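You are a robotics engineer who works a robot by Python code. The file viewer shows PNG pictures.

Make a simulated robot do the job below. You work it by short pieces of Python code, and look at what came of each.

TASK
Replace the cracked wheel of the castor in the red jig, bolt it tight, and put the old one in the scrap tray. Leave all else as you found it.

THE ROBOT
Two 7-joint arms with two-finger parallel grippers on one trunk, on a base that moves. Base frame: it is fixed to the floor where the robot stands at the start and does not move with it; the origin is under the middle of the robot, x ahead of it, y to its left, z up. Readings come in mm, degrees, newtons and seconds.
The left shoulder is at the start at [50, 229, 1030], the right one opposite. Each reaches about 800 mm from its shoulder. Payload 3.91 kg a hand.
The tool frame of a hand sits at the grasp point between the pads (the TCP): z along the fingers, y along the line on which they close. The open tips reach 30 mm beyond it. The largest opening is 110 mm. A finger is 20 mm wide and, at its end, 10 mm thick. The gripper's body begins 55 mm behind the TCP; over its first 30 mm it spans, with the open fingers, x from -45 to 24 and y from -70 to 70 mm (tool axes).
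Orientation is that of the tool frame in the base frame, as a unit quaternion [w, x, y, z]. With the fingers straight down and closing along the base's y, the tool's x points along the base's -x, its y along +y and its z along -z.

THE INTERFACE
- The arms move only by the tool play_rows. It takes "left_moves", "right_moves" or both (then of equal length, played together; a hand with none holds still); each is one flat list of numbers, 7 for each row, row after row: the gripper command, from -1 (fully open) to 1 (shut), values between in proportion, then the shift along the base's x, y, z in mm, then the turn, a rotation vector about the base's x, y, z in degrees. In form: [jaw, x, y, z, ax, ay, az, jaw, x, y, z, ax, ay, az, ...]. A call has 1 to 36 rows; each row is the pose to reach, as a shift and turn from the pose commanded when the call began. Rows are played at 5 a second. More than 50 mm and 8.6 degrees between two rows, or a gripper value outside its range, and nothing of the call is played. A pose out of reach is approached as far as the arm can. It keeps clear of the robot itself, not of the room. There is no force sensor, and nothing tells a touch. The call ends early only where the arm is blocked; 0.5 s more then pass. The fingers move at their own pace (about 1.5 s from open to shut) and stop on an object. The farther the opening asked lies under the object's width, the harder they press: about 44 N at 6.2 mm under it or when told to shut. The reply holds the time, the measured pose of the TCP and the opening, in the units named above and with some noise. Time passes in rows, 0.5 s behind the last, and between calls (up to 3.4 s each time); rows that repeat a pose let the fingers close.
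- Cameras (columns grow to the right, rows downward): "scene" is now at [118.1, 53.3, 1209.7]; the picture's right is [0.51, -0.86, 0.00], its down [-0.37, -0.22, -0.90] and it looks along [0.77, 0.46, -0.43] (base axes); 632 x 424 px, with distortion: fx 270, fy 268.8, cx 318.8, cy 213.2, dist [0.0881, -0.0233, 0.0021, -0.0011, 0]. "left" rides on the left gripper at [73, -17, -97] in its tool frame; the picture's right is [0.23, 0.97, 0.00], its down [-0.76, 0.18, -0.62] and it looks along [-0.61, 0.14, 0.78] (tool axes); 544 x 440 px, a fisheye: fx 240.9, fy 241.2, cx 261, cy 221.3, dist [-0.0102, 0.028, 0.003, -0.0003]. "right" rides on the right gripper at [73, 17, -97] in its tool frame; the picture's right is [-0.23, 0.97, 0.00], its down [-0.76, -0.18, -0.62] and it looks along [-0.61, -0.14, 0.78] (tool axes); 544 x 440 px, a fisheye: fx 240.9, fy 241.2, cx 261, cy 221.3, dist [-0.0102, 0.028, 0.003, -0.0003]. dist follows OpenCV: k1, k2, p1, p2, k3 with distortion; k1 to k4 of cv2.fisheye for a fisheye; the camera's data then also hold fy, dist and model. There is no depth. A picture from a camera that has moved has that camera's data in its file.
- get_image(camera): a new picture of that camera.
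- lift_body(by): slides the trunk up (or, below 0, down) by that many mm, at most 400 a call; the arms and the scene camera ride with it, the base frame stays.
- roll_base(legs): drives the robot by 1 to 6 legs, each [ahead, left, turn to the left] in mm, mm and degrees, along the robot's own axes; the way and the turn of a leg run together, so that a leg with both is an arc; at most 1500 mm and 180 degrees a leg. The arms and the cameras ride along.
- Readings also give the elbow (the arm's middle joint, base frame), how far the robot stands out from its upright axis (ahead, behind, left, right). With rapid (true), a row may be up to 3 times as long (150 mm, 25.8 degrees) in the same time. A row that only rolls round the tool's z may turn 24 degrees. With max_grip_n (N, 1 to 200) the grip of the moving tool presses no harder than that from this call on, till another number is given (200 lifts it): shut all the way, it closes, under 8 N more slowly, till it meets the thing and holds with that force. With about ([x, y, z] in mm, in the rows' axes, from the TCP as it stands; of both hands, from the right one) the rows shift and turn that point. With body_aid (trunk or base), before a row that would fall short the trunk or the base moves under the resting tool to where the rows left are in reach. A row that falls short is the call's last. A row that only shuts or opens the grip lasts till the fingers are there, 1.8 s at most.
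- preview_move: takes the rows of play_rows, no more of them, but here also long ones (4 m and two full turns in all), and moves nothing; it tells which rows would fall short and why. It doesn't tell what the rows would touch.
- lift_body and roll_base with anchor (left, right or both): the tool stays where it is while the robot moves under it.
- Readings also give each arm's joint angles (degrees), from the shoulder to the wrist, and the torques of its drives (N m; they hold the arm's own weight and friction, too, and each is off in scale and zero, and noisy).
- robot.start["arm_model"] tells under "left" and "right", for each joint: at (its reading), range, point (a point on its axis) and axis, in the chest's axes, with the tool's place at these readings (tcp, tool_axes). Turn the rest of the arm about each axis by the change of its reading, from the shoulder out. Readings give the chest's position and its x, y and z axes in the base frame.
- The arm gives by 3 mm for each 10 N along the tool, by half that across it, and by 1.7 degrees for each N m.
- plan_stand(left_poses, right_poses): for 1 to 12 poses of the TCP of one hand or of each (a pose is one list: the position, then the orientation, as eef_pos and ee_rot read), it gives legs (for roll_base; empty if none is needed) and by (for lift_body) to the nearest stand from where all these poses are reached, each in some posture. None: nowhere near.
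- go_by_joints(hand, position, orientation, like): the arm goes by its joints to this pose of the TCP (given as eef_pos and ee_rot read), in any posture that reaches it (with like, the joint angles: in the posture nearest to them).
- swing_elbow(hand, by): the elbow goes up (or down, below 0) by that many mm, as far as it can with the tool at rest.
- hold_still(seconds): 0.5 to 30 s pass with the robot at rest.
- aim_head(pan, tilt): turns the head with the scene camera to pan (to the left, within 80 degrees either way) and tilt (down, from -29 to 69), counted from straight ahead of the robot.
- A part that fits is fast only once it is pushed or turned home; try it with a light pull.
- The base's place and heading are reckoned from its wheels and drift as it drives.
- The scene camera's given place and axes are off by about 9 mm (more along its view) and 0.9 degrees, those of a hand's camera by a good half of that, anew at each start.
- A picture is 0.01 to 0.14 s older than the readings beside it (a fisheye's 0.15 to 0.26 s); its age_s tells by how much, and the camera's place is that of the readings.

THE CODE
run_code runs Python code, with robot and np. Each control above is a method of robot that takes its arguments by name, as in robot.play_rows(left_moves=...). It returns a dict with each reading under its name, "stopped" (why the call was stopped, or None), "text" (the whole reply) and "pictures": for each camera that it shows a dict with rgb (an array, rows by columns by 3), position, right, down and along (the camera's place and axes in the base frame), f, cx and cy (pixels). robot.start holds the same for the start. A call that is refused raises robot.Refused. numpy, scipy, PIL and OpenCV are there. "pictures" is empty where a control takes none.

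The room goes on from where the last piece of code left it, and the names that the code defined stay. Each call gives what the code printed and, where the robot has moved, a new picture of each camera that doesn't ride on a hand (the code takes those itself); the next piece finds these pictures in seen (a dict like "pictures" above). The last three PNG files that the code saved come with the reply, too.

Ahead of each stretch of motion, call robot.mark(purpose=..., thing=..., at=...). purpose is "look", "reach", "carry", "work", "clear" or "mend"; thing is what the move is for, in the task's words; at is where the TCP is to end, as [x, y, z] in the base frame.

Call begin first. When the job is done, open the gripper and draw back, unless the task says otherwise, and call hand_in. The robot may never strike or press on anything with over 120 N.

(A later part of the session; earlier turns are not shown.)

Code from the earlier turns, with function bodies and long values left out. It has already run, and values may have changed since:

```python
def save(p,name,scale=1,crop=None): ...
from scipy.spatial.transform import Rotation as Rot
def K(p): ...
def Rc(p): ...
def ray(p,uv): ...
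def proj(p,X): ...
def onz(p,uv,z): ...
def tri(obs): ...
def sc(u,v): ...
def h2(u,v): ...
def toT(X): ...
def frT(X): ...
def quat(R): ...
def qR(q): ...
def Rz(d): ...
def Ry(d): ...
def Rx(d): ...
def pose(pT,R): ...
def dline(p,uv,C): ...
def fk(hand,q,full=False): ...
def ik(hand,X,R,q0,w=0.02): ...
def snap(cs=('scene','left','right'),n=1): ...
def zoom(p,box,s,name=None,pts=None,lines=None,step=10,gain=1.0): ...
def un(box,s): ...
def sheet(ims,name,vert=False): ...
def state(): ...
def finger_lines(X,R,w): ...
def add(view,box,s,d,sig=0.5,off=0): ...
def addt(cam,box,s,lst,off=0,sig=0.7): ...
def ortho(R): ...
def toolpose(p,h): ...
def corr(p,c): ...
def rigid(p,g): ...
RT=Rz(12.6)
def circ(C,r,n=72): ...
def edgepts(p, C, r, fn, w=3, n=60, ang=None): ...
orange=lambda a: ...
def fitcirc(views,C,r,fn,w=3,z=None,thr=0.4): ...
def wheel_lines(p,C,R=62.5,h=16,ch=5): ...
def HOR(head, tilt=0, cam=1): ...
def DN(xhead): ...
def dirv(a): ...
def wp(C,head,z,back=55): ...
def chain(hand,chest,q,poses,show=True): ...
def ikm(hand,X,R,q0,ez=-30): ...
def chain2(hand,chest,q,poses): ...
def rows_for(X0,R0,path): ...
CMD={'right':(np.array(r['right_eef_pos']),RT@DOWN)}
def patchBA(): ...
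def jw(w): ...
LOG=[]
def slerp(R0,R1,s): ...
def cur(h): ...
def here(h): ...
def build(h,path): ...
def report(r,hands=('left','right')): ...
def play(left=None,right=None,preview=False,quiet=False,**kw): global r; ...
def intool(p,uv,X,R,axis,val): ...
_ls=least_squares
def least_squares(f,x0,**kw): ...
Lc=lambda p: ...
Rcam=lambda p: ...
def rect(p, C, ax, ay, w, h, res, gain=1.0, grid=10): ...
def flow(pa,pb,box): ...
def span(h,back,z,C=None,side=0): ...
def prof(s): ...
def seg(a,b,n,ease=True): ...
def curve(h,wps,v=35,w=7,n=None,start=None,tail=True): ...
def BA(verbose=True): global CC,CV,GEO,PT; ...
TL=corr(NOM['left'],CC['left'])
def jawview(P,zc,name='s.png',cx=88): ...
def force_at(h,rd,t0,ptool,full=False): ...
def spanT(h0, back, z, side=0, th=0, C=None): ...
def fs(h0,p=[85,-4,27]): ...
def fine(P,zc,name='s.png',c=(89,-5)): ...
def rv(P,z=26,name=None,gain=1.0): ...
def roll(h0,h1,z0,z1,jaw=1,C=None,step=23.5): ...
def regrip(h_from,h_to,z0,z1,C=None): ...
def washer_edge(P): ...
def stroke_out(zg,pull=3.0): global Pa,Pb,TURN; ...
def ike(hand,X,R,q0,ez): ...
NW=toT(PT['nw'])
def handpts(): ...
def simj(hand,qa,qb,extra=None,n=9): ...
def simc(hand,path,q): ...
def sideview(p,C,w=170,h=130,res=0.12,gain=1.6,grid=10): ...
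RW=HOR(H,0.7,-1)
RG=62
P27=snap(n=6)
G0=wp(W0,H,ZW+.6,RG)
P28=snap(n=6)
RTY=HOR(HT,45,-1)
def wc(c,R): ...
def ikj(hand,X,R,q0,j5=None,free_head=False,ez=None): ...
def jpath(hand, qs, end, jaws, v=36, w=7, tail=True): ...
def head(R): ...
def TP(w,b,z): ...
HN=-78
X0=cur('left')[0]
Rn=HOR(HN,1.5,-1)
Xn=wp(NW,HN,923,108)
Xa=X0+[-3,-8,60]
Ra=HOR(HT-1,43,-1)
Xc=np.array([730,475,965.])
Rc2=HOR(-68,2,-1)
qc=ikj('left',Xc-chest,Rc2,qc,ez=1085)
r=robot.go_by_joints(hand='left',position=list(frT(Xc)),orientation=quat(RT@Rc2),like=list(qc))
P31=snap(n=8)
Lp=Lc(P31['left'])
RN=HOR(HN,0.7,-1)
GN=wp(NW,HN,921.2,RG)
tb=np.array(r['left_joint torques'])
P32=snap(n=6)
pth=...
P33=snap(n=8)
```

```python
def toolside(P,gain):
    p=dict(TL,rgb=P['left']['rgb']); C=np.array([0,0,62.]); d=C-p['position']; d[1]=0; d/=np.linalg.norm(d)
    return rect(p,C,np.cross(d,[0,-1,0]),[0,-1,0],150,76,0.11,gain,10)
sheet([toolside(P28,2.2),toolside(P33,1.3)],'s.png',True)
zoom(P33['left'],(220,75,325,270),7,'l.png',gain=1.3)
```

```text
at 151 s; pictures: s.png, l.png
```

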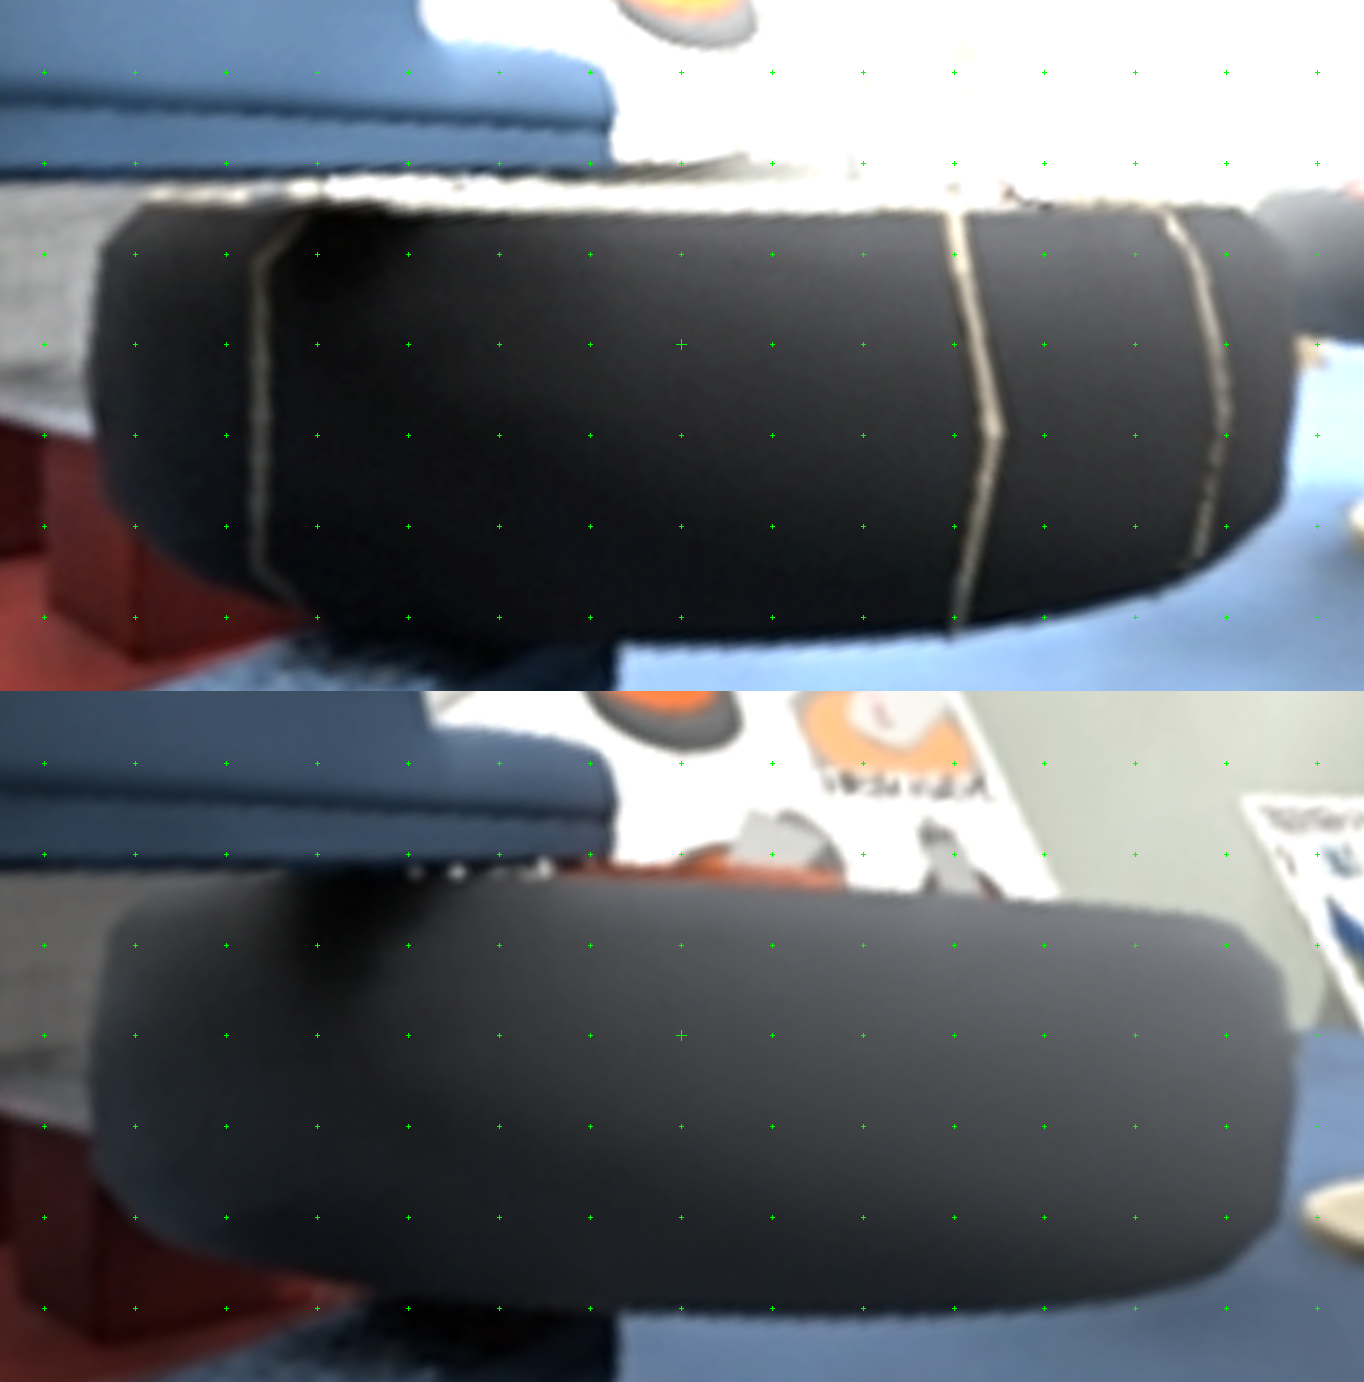

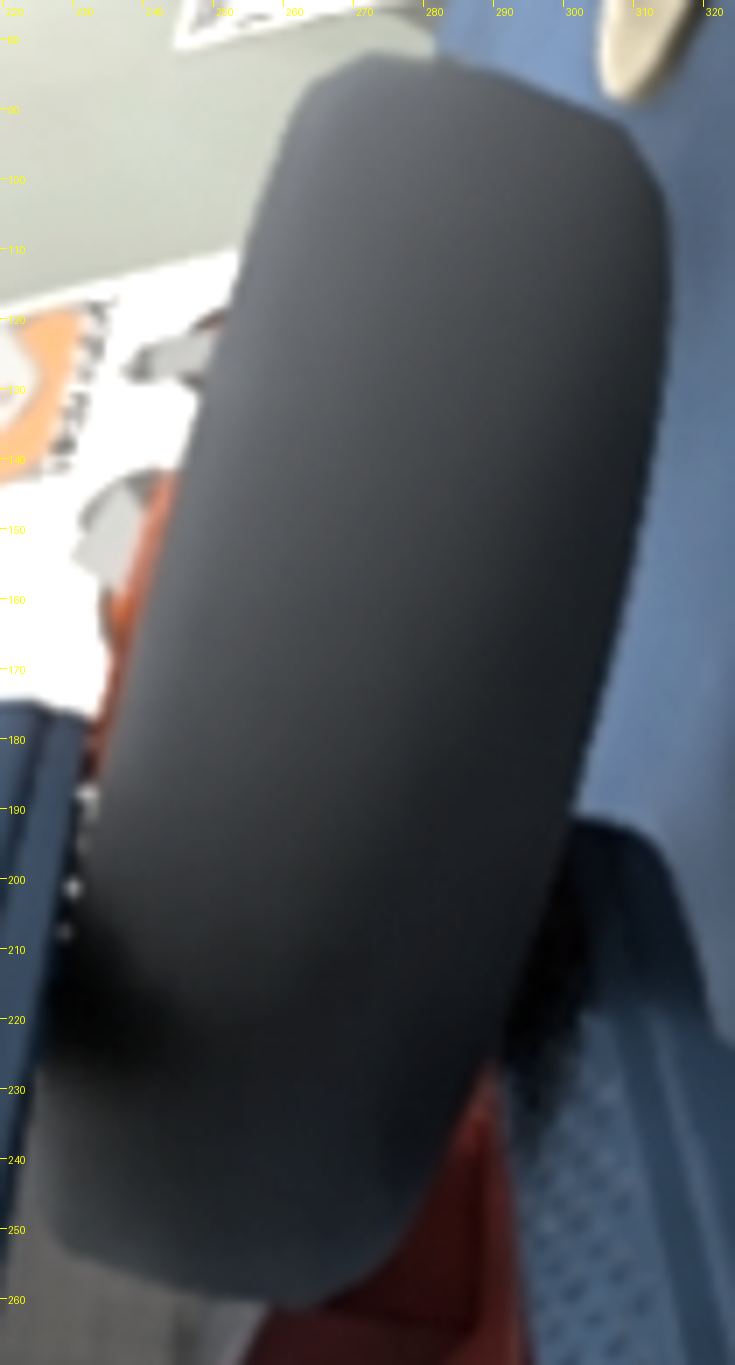

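```python
from scipy.ndimage import map_coordinates
from scipy.spatial import ConvexHull
def wheel3d(prof_,C,R):
    R0,R1,h1,R2,h2=prof_
    a=np.linspace(0,2*np.pi,120,endpoint=False); pts=[]
    for rr,zz in ((R0,0),(R1,h1),(R1,-h1),(R2,h2),(R2,-h2)): pts.append(np.c_[rr*np.cos(a),rr*np.sin(a),0*a+zz])
    return np.concatenate(pts)@R.T+C
def gn(p,X):
    # gnomonic coordinates about the wheel's direction, in px
    d=X-p['position']; return p['F']*np.c_[d@p['B'][0],d@p['B'][1]]/(d@p['B'][2])[:,None]
def prep(p,C,up):
    d=C-p['position']; d/=np.linalg.norm(d); x=np.cross(d,up); x/=np.linalg.norm(x); return dict(p,B=np.array([x,np.cross(x,d),d]),F=241.)
def edges(p,pts,skip=None,w=5):
    U=gn(p,pts); Hh=U[ConvexHull(U).vertices]; Hh=np.r_[Hh,Hh[:1]]; L=np.r_[0,np.cumsum(np.linalg.norm(np.diff(Hh,axis=0),axis=1))]
    s=np.arange(0,L[-1],3); Q_=np.c_[np.interp(s,L,Hh[:,0]),np.interp(s,L,Hh[:,1])]; T=np.roll(Q_,-1,0)-np.roll(Q_,1,0); N=np.c_[T[:,1],-T[:,0]]; N/=np.linalg.norm(N,axis=1)[:,None]
    img=np.asarray(p['rgb'],float); out=[]; t=np.linspace(-w,w,51)
    for q,n in zip(Q_,N):
        if skip and skip(q): continue
        g=q+np.outer(t,n); uv=proj(p,p['position']+np.c_[g/241,np.ones(len(t))]@p['B'])
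        v=np.array([map_coordinates(img[...,c],[uv[:,1],uv[:,0]],order=1) for c in range(3)]).T; v=np.sqrt(v)
        gr=np.linalg.norm(np.gradient(v,axis=0),axis=1); gr=np.convolve(gr,np.ones(5)/5,'same'); i=gr.argmax()
        if gr[i]>0.15 and 2<i<48: out.append(g[i])
    return np.array(out)
def sdist(p,pts,E):
    eq=ConvexHull(gn(p,pts)).equations; return (E@eq[:,:2].T+eq[:,2]).max(1)
def showfit(p,pts,E,gain=1.3):
    U=gn(p,pts); Hh=U[ConvexHull(U).vertices]; b=lambda g:proj(p,p['position']+np.c_[g/241,np.ones(len(g))]@p['B'])
    Hh=np.r_[Hh,Hh[:1]]; return zoom(p,(220,70,330,270),5,lines=[b(Hh)],pts=b(E),gain=gain)
# level wheel on its stand
p=prep(Lc(P31['left']),frT(NW+[0,0,915.5]),np.array([0,0,1.])); x=np.r_[62.5,61,10,56,15,frT(NW+[0,0,915.5])]
for it in range(2):
    E=edges(p,wheel3d(x[:5],x[5:],np.eye(3)),lambda q:abs(q[0])<22 or (q[1]>0 and abs(q[0])<55),4)
    s=_ls(lambda x:np.r_[sdist(p,wheel3d(x[:5],x[5:],np.eye(3)),E),(x[0]-62.5)*5,(x[2]-10)*.1],x,loss='soft_l1',f_scale=.4); x=s.x
PROF=x[:5]; print(PROF,toT(x[5:]),np.median(np.abs(s.fun))); ims=[showfit(p,wheel3d(x[:5],x[5:],np.eye(3)),E)]
RW0=np.array([[1,0,0],[0,0,-1],[0,1,0.]])
def fitin(P,gain=1.3):
    p=prep(dict(TL,rgb=P['left']['rgb']),np.array([0,0,62.]),np.array([0,-1,0.])); x=np.array([0,0,62,0,0.])
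    W=lambda x:wheel3d(PROF,x[:3],Rot.from_rotvec(np.radians([x[3],0,x[4]])).as_matrix()@RW0)
    for it in range(2):
        E=edges(p,W(x),lambda q:(q[1]>10 and -85<q[0]<28) or (q[1]<0 and -60<q[0]<-8),5)
        s=_ls(lambda x:sdist(p,W(x),E),x,loss='soft_l1',f_scale=.4); x=s.x
    with np.printoptions(precision=2): print('centre',x[:3],'pitch(x), roll(z)',x[3:],np.median(np.abs(s.fun)))
    return x,showfit(p,W(x),E,gain)
for P_,g in ((P28,2),(P33,1.3)):
    x,im=fitin(P_,g); ims.append(im)
sheet(ims,'s.png')
```

```text
[62.5 60.6 11.6 56.9 15.6] [732.4 112.4 915. ] 0.2699880846005165
centre [ 0.7  -0.07 62.96] pitch(x), roll(z) [-0.18  0.06] 0.29094790957356054
centre [ 0.69  3.06 62.7 ] pitch(x), roll(z) [-5.48 -0.66] 0.25945668087584295
at 151 s; pictures: s.png
```

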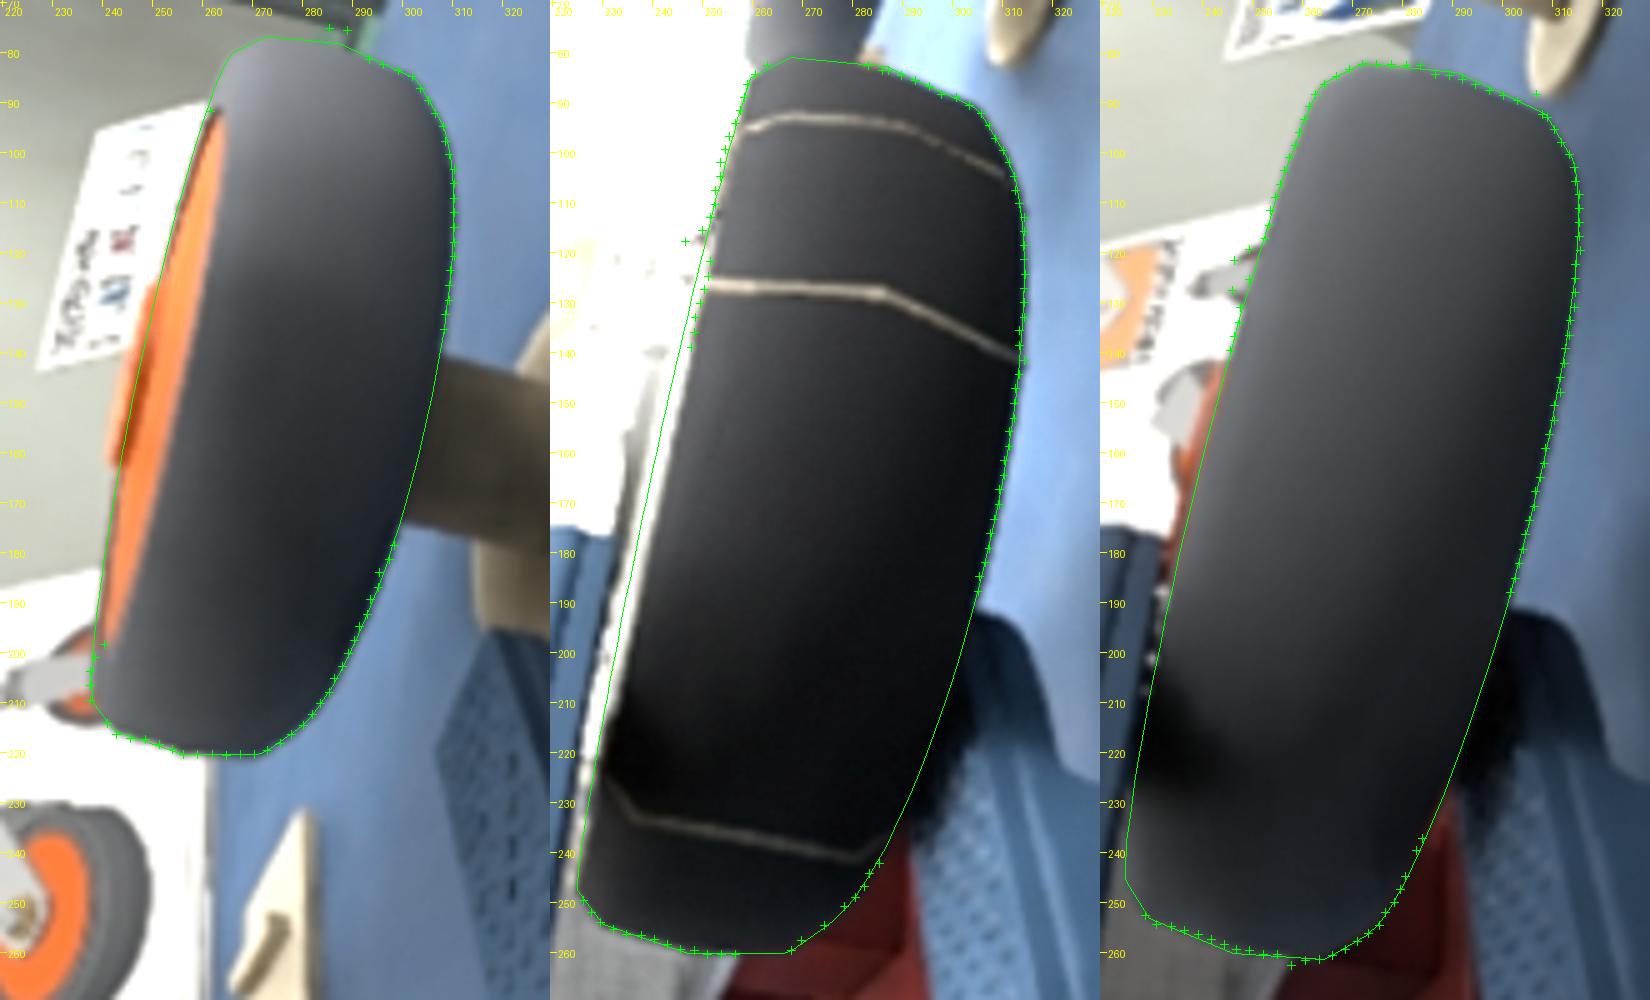

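```python
P34=snap(n=4)
save(P34['scene'],'s.png',2); save(P34['left'],'l.png',2); save(P34['right'],'r.png',2)
x,im=fitin(P34)
print(here('left'),here('right'))
```

```text
centre [ 0.67  3.06 62.72] pitch(x), roll(z) [-5.47 -0.65] 0.27156526454843544
(np.float64(1.0), array([702.6, 419.2, 921.6]), array([[-0.9, -0. ,  0.4],
       [-0.4,  0. , -0.9],
       [-0. , -1. , -0. ]])) (1, array([ 813.5,  360.8, 1055. ]), array([[ 0.5,  0.9,  0. ],
       [ 0.9, -0.5,  0. ],
       [ 0. ,  0. , -1. ]]))
at 151 s; pictures: s.png, l.png, r.png
```

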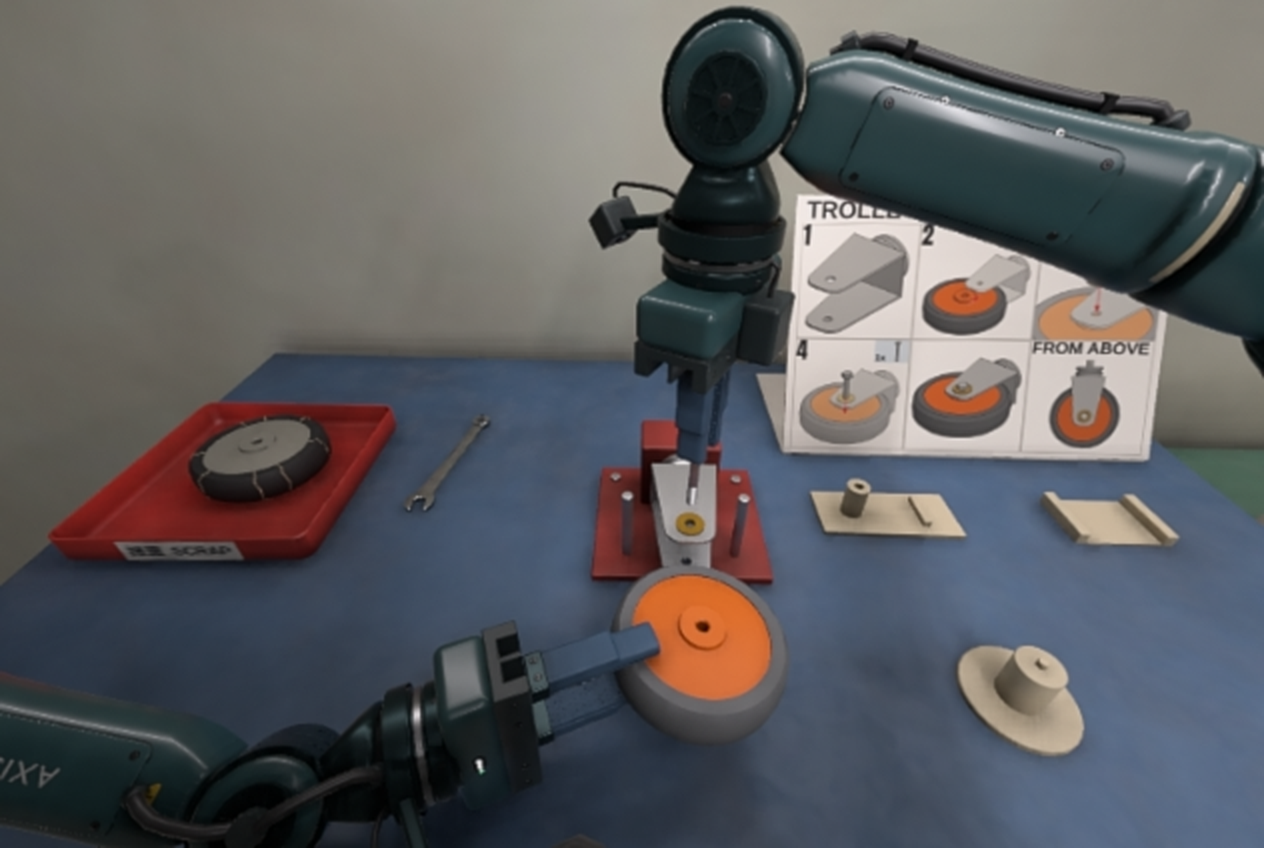

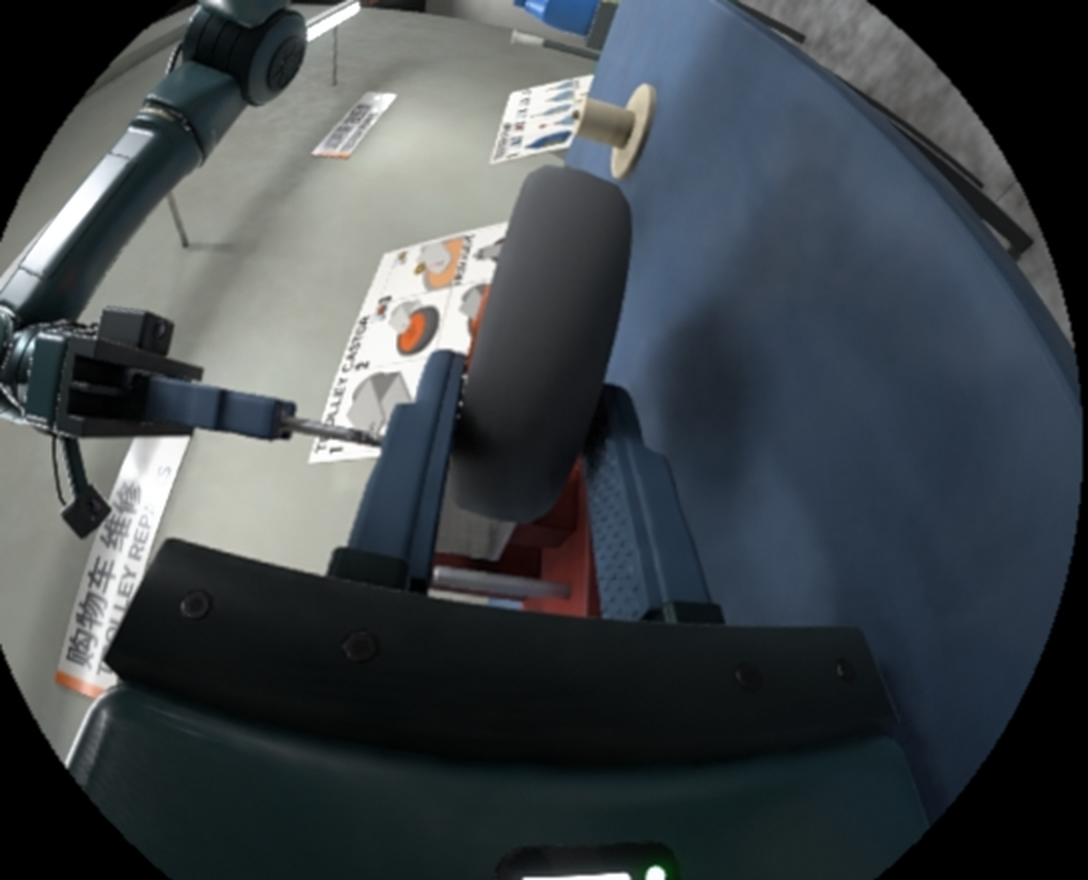

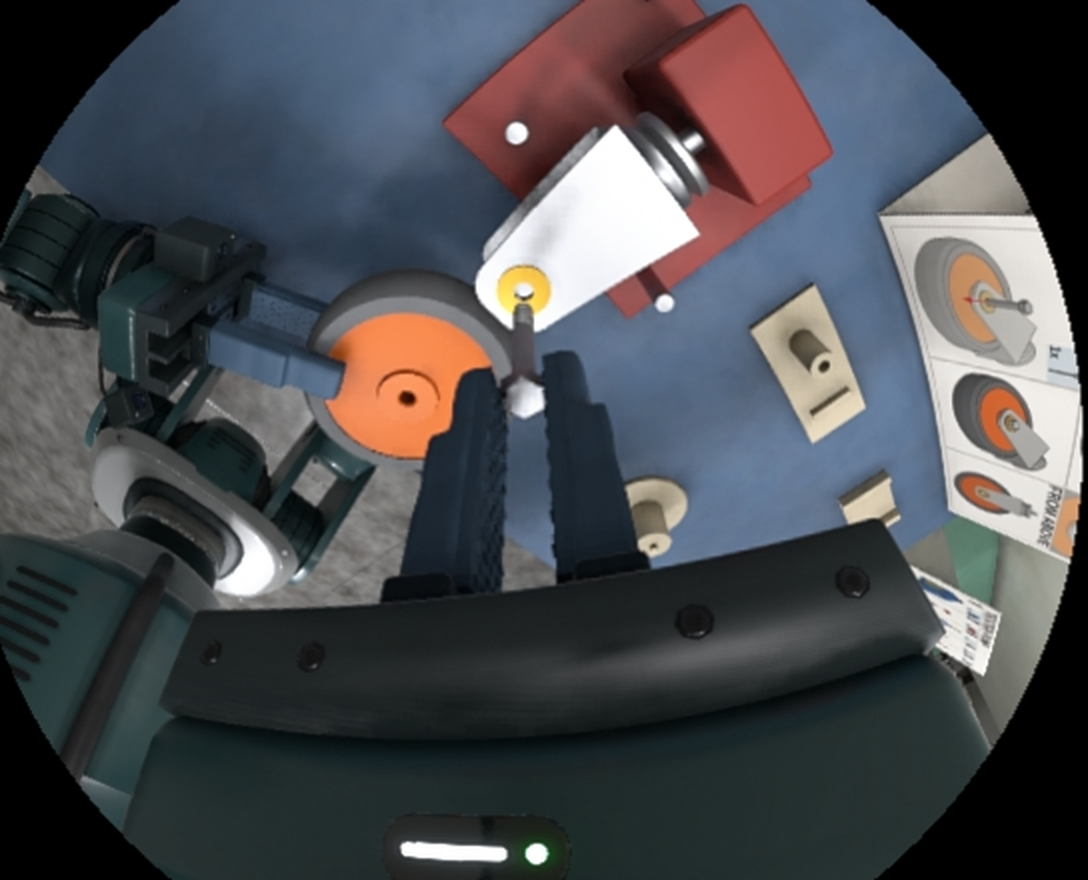

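```python
print(np.round(np.array(PROF),1).tolist())
a=toolside(P34,1.8); b=toolside(P28,1.8); c=toolside(P27,1.8)
a.save('a.png'); b.save('b.png'); c.save('c.png')
for i,(cm,rd) in enumerate(LOG[-22:]):
    print(len(LOG)-22+i, round(rd['time'],1) if 'time' in rd else '', [k for k in rd if 'open' in k or 'width' in k] if i==0 else '', [np.round(rd[k],2) for k in rd if ('open' in k or 'width' in k)], np.round(rd['left_joint torques'],2))
```

```text
[62.5, 60.6, 11.6, 56.9, 15.6]
32 88.7 ['left_width', 'right_width'] [np.float64(59.1), np.float64(13.6)] [15.3 -0.7  5.7  0.3 -0.1 -0.   0. ]
33 92.4  [np.float64(59.1), np.float64(13.6)] [15.3 -0.3  5.4  0.1 -0.1  0.   0. ]
34 96.6  [np.float64(59.1), np.float64(13.5)] [15.8 -0.8  5.7  0.1 -0.1 -0.1  0. ]
35 100.1  [np.float64(59.1), np.float64(13.5)] [15.4 -1.2  5.7 -0.  -0.1 -0.   0. ]
36 100.8  [np.float64(59.1), np.float64(13.5)] [16.  -1.1  5.8  0.1 -0.1 -0.  -0. ]
37 105.1  [np.float64(59.1), np.float64(13.6)] [15.8 -1.1  5.7  0.1 -0.1 -0.   0. ]
38 108.7  [np.float64(59.1), np.float64(13.6)] [15.8 -0.3  5.7  0.1 -0.1  0.1  0. ]
39 113.5  [np.float64(59.1), np.float64(13.2)] [15.6 -1.   5.8 -0.  -0.1 -0.   0.1]
40 117.2  [np.float64(59.1), np.float64(13.2)] [16.2 -0.4  5.8  0.1 -0.1 -0.   0.1]
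41 119.8  [np.float64(59.1), np.float64(13.2)] [15.7 -0.9  5.4  0.3 -0.1  0.   0. ]
42 124.2  [np.float64(59.1), np.float64(13.2)] [ 7.3  3.3  5.2  4.   0.2 -0.4  0.1]
43 125.7  [np.float64(46.9), np.float64(13.2)] [ 8.7  1.8  4.6  4.  -0.1 -0.7  0.1]
44 126.4  [np.float64(36.5), np.float64(13.2)] [ 8.4  1.6  5.2  4.4  0.  -0.6  0. ]
45 126.9  [np.float64(36.5), np.float64(13.2)] [ 9.   2.3  5.2  4.5  0.  -0.6  0. ]
46 130.6  [np.float64(36.5), np.float64(13.2)] [ 8.2  0.9  5.1  5.6 -0.3 -0.8  0. ]
47 135.0  [np.float64(36.5), np.float64(13.2)] [11.3  6.1  8.   1.8 -0.1 -1.3  0.1]
48 138.8  [np.float64(100.1), np.float64(13.2)] [ 8.8  7.3  7.   0.9 -0.  -0.7  0.1]
49 140.1  [np.float64(60.0), np.float64(13.2)] [ 8.1  7.   7.   0.6  0.1 -0.8 -0. ]
50 145.1  [np.float64(60.0), np.float64(13.2)] [11.8 -2.1  6.1  2.5 -0.4 -0.6  0. ]
51 147.0  [np.float64(56.5), np.float64(13.2)] [11.4 -1.8  6.5  2.3 -0.4 -0.7  0. ]
52 148.3  [np.float64(36.5), np.float64(13.2)] [11.3 -2.4  7.   2.3 -0.5 -0.6  0.1]
53 151.0  [np.float64(36.5), np.float64(13.2)] [ 9.6  0.1  5.6  4.5 -0.7 -1.1  0. ]
at 151 s; pictures: a.png, b.png, c.png
```

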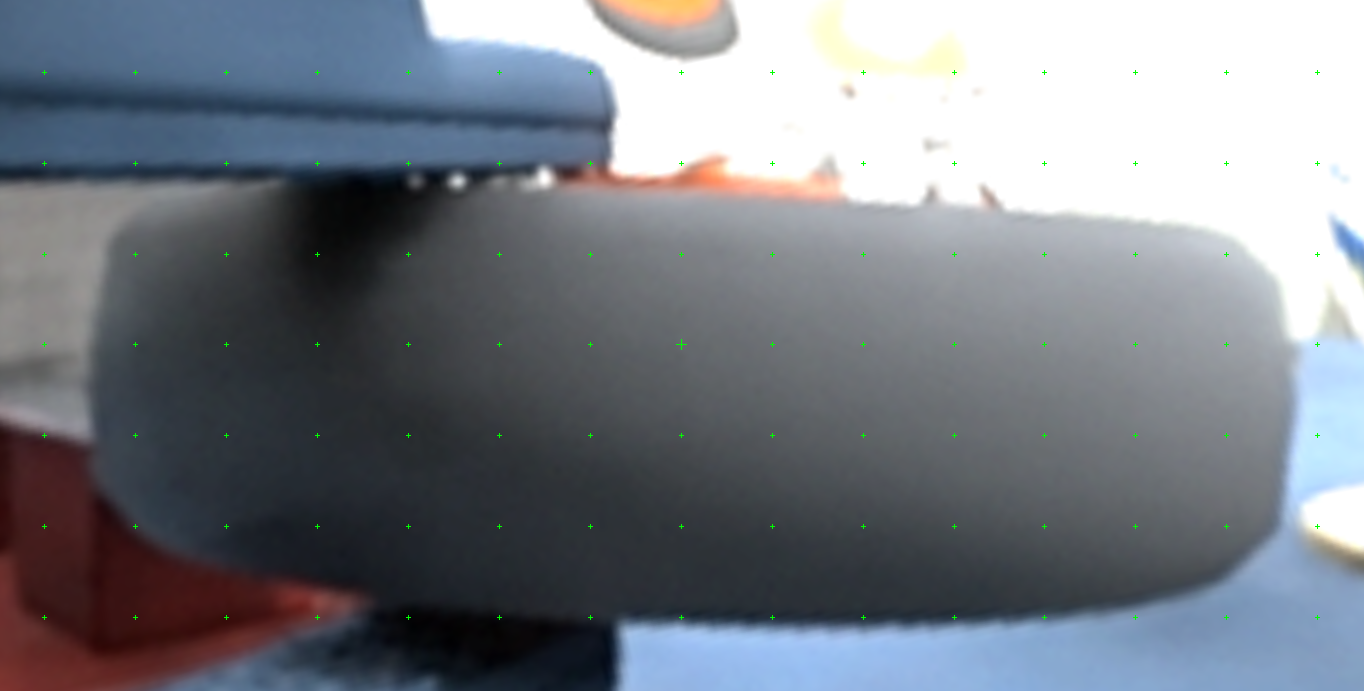

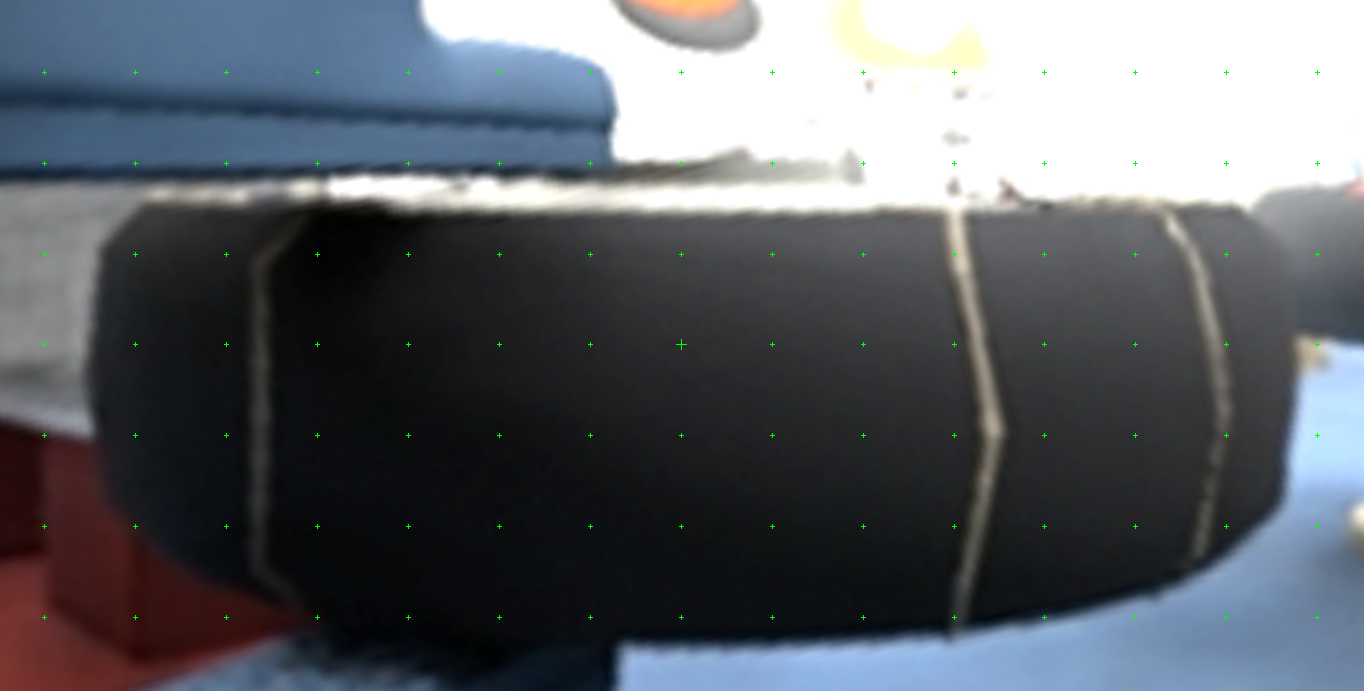

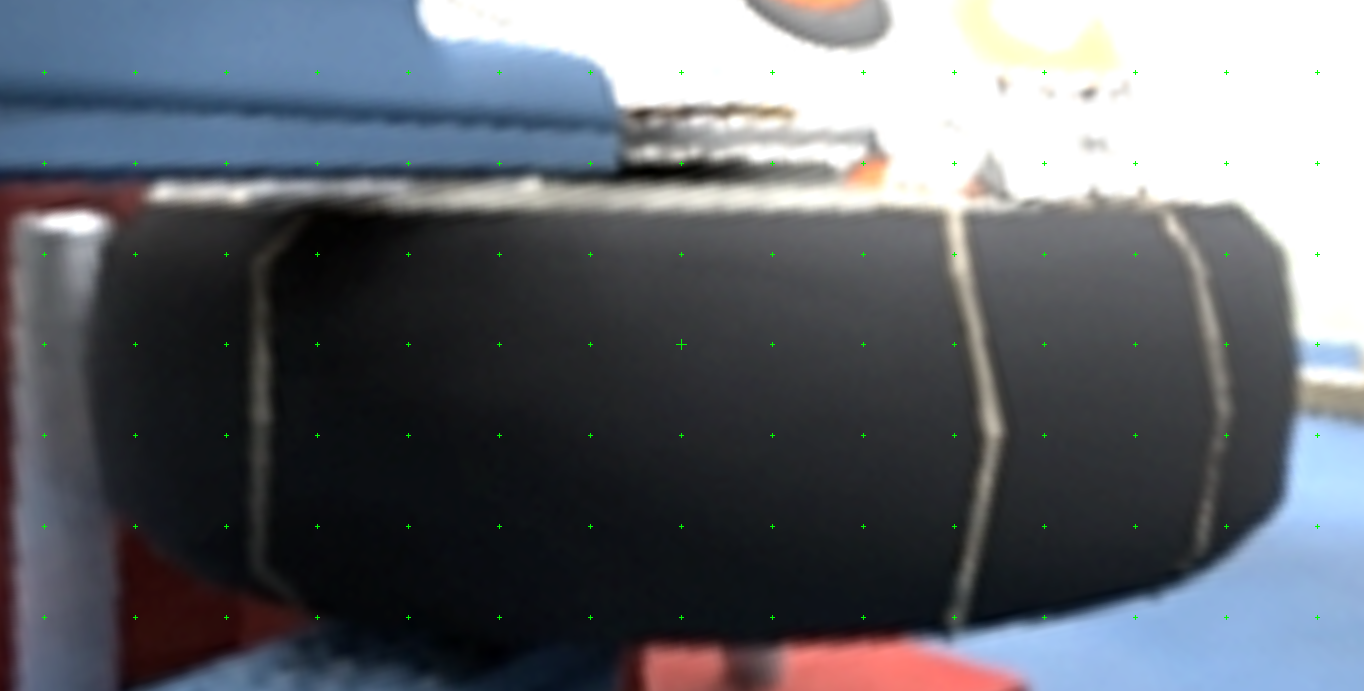

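```python
robot.mark(purpose='carry',thing='new wheel',at=frT(G0).tolist())
tb0=np.array(r['left_joint torques'])
def gl(dn,dz,dt=0): return (1,G0+[dn,dt,dz],RW)
p=curve('left',[gl(-80,2.7),gl(-36,2.7)],v=13)
for q in p: print(np.round(q[1]-G0,1),end=' ')
play(left=p,max_grip_n=14)
P35=snap(n=3)
x,im=fitin(P35)
toolside(P35,1.5).save('a.png'); save(P35['right'],'r.png',2)
print(force_at('left',r,tb0,[0,0,62])[0], r['left_width'], r['right_width'])
```

```text
[-84.2   0.    1.7] [-75.8   0.    2.7] [-64.5   0.    2.7] [-52.9   0.    2.7] [-44.    0.    2.7] [-38.7   0.    2.7] [-36.5   0.    2.7] [-36.    0.    2.7] left t 153.0 at [755.67 419.77 923.9 ] dev [ 1.09  0.58 -0.4 ] rdev [-0.42 -0.08 -0.22] w 36.7 
   q [76.9, 49.0, -116.4, 125.9, -81.4, -28.0, -125.3] tq [9.52, -0.14, 5.55, 2.48, -0.23, -1.07, 0.05] elbow [ 645.  867. 1052.]
centre [ 0.72  3.07 62.91] pitch(x), roll(z) [-5.38 -0.7 ] 0.21048837439594337
[ 4.9 -4.2 -2.4] 36.7 13.2
at 153 s; pictures: scene, a.png, r.png
```

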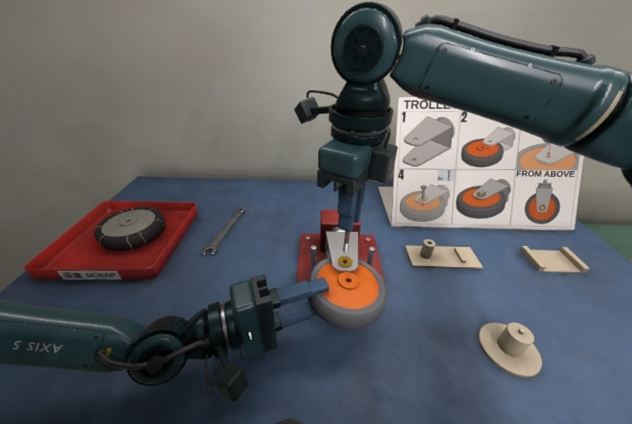

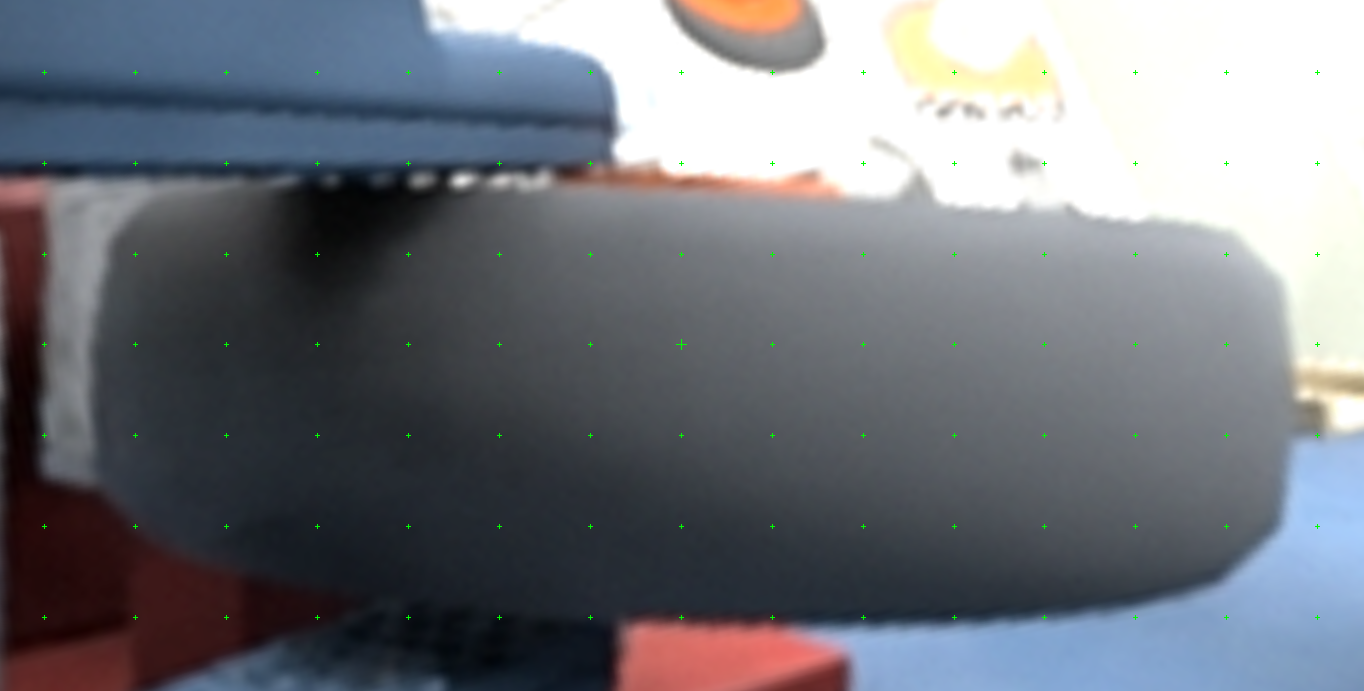

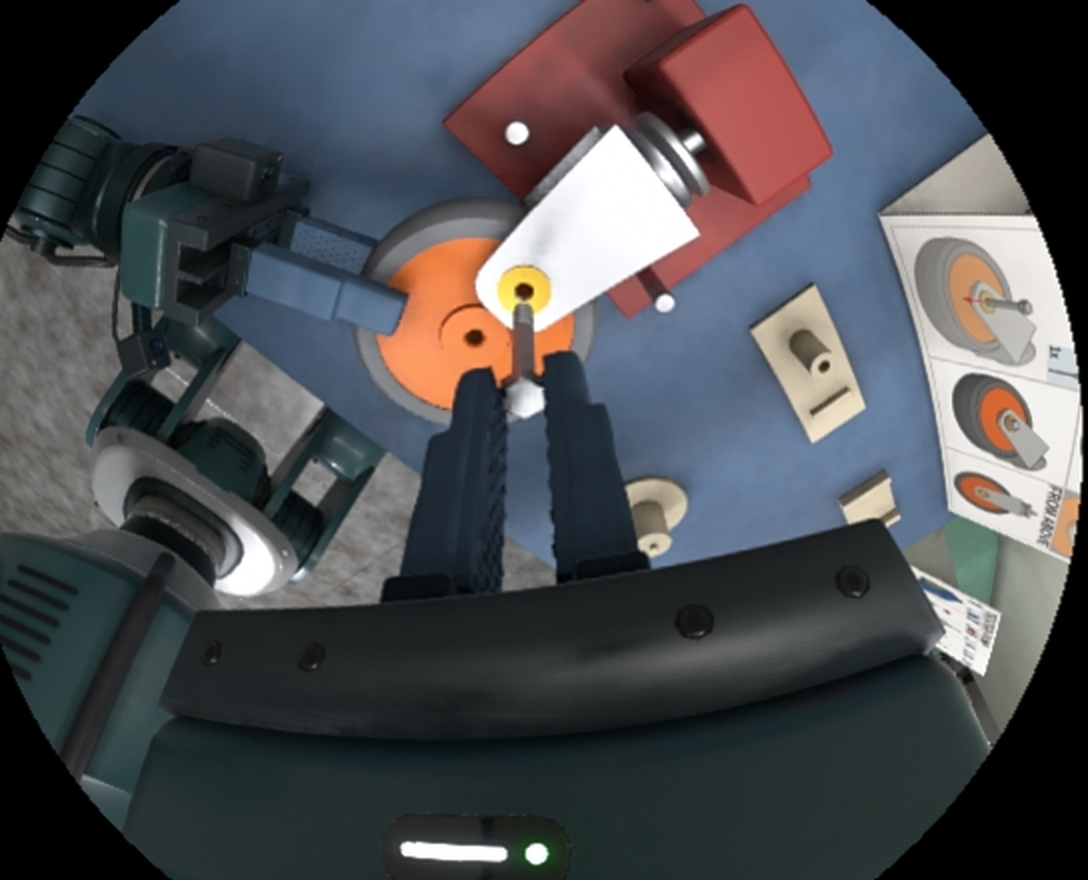

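```python
tb1=np.array(r['left_joint torques'])
p=curve('left',[gl(-20,2.2),gl(0,-0.2)],v=7)
play(left=p)
P36=snap(n=3)
x,im=fitin(P36)
toolside(P36,1.5).save('a.png'); save(P36['right'],'r.png',2)
print(force_at('left',r,tb1,[0,0,62])[0], r['left_width'], r['right_width'])
```

```text
left t 154.9 at [791.52 417.9  922.3 ] dev [ 0.95 -1.29  0.9 ] rdev [-0.57 -0.26 -0.06] w 36.8 
   q [77.7, 46.9, -114.6, 119.2, -88.5, -26.5, -114.5] tq [9.59, 0.45, 5.5, 2.42, -0.11, -0.91, 0.02] elbow [ 655.  859. 1053.]
centre [ 9.87 -0.86 57.1 ] pitch(x), roll(z) [-1.95  1.99] 0.45075004845118016
[ 0.2  0.3 -0.7] 36.8 13.2
at 155 s; pictures: scene, a.png, r.png
```

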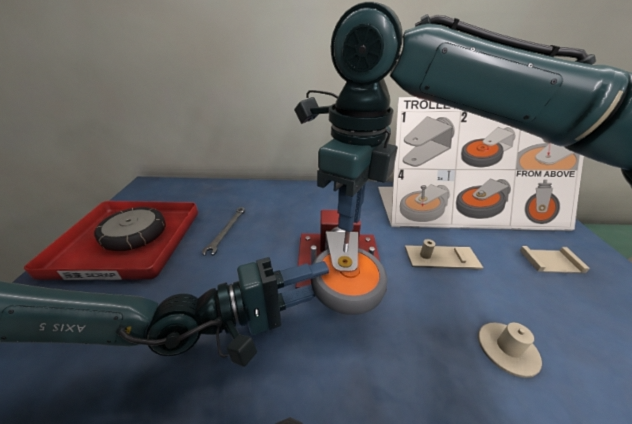

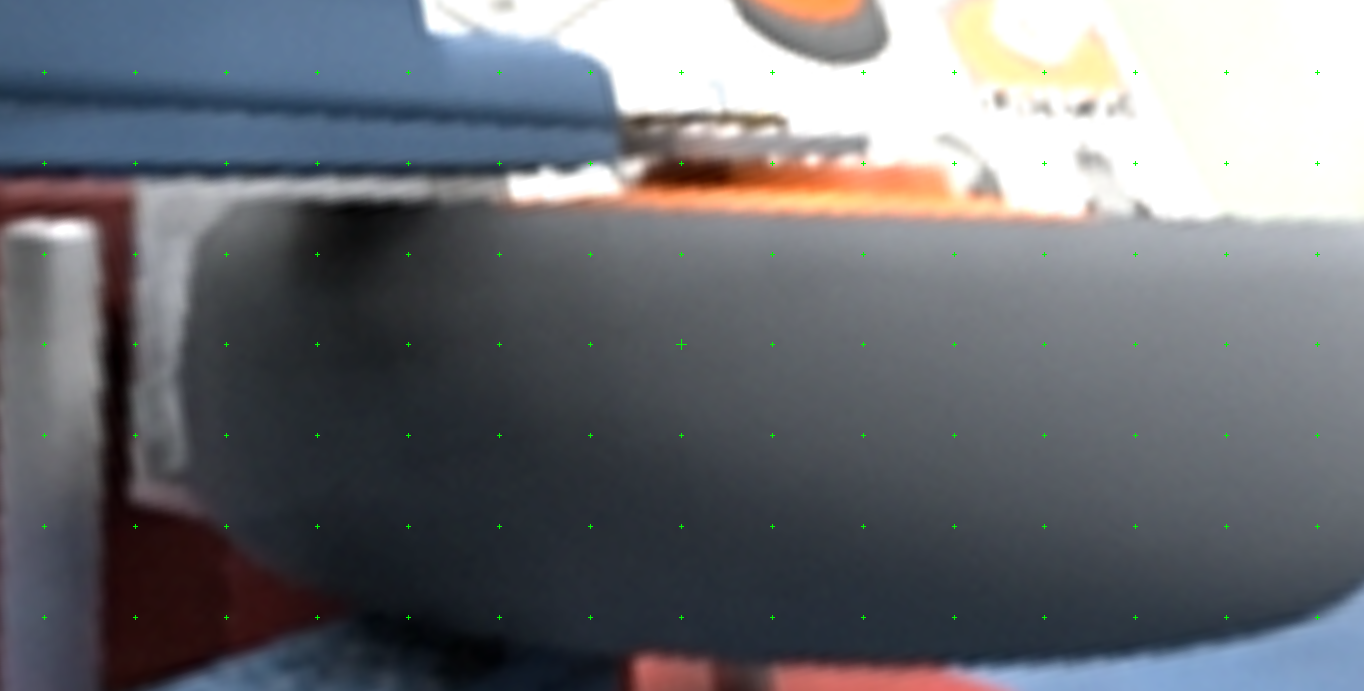

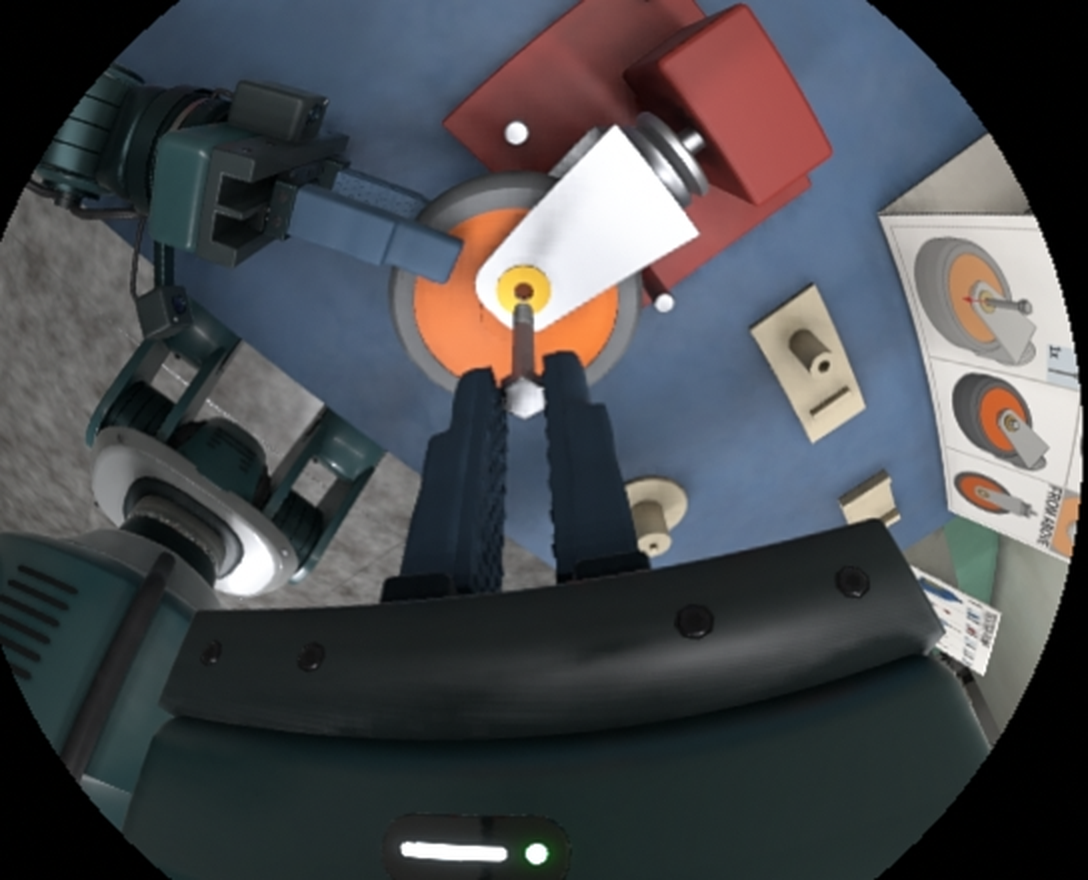

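```python
def fitin2(P,x0,gain=1.3,its=3):
    x=np.array(x0,float)
    p=prep(dict(TL,rgb=P['left']['rgb']),x[:3].copy(),np.array([0,-1,0.]))
    W=lambda x:wheel3d(PROF,x[:3],Rot.from_rotvec(np.radians([x[3],0,x[4]])).as_matrix()@RW0)
    for it in range(its):
        E=edges(p,W(x),lambda q:(q[1]>10 and -85<q[0]<28) or (q[1]<0 and -60<q[0]<-8),5)
        s=_ls(lambda x:sdist(p,W(x),E),x,loss='soft_l1',f_scale=.4); x=s.x
    with np.printoptions(precision=2): print('centre',x[:3],'pitch(x), roll(z)',x[3:],np.median(np.abs(s.fun)))
    return x,showfit(p,W(x),E,gain)
x,im=fitin2(P36,[11,1,58,-2,0]); im.save('a.png')
def topv(P,z,name=None,w=170,h=170,res=0.17,gain=1.0):
    im=rect(Rcam(P['right']),[813.5,361,z],[0,-1,0],[1,0,0],w,h,res,gain,10)
    if name: im.save(name)
    return im
topv(P36,936.5,'b.png'); topv(P27,936.5,'c.png')
print(P27['right']['position'],P36['right']['position'])
```

```text
centre [12.09 -1.73 55.86] pitch(x), roll(z) [-1.93  2.4 ] 0.6362866656886794
[ 752.4  595.9 1151.3] [ 751.3  595.2 1151.3]
at 155 s; pictures: a.png, b.png, c.png
```

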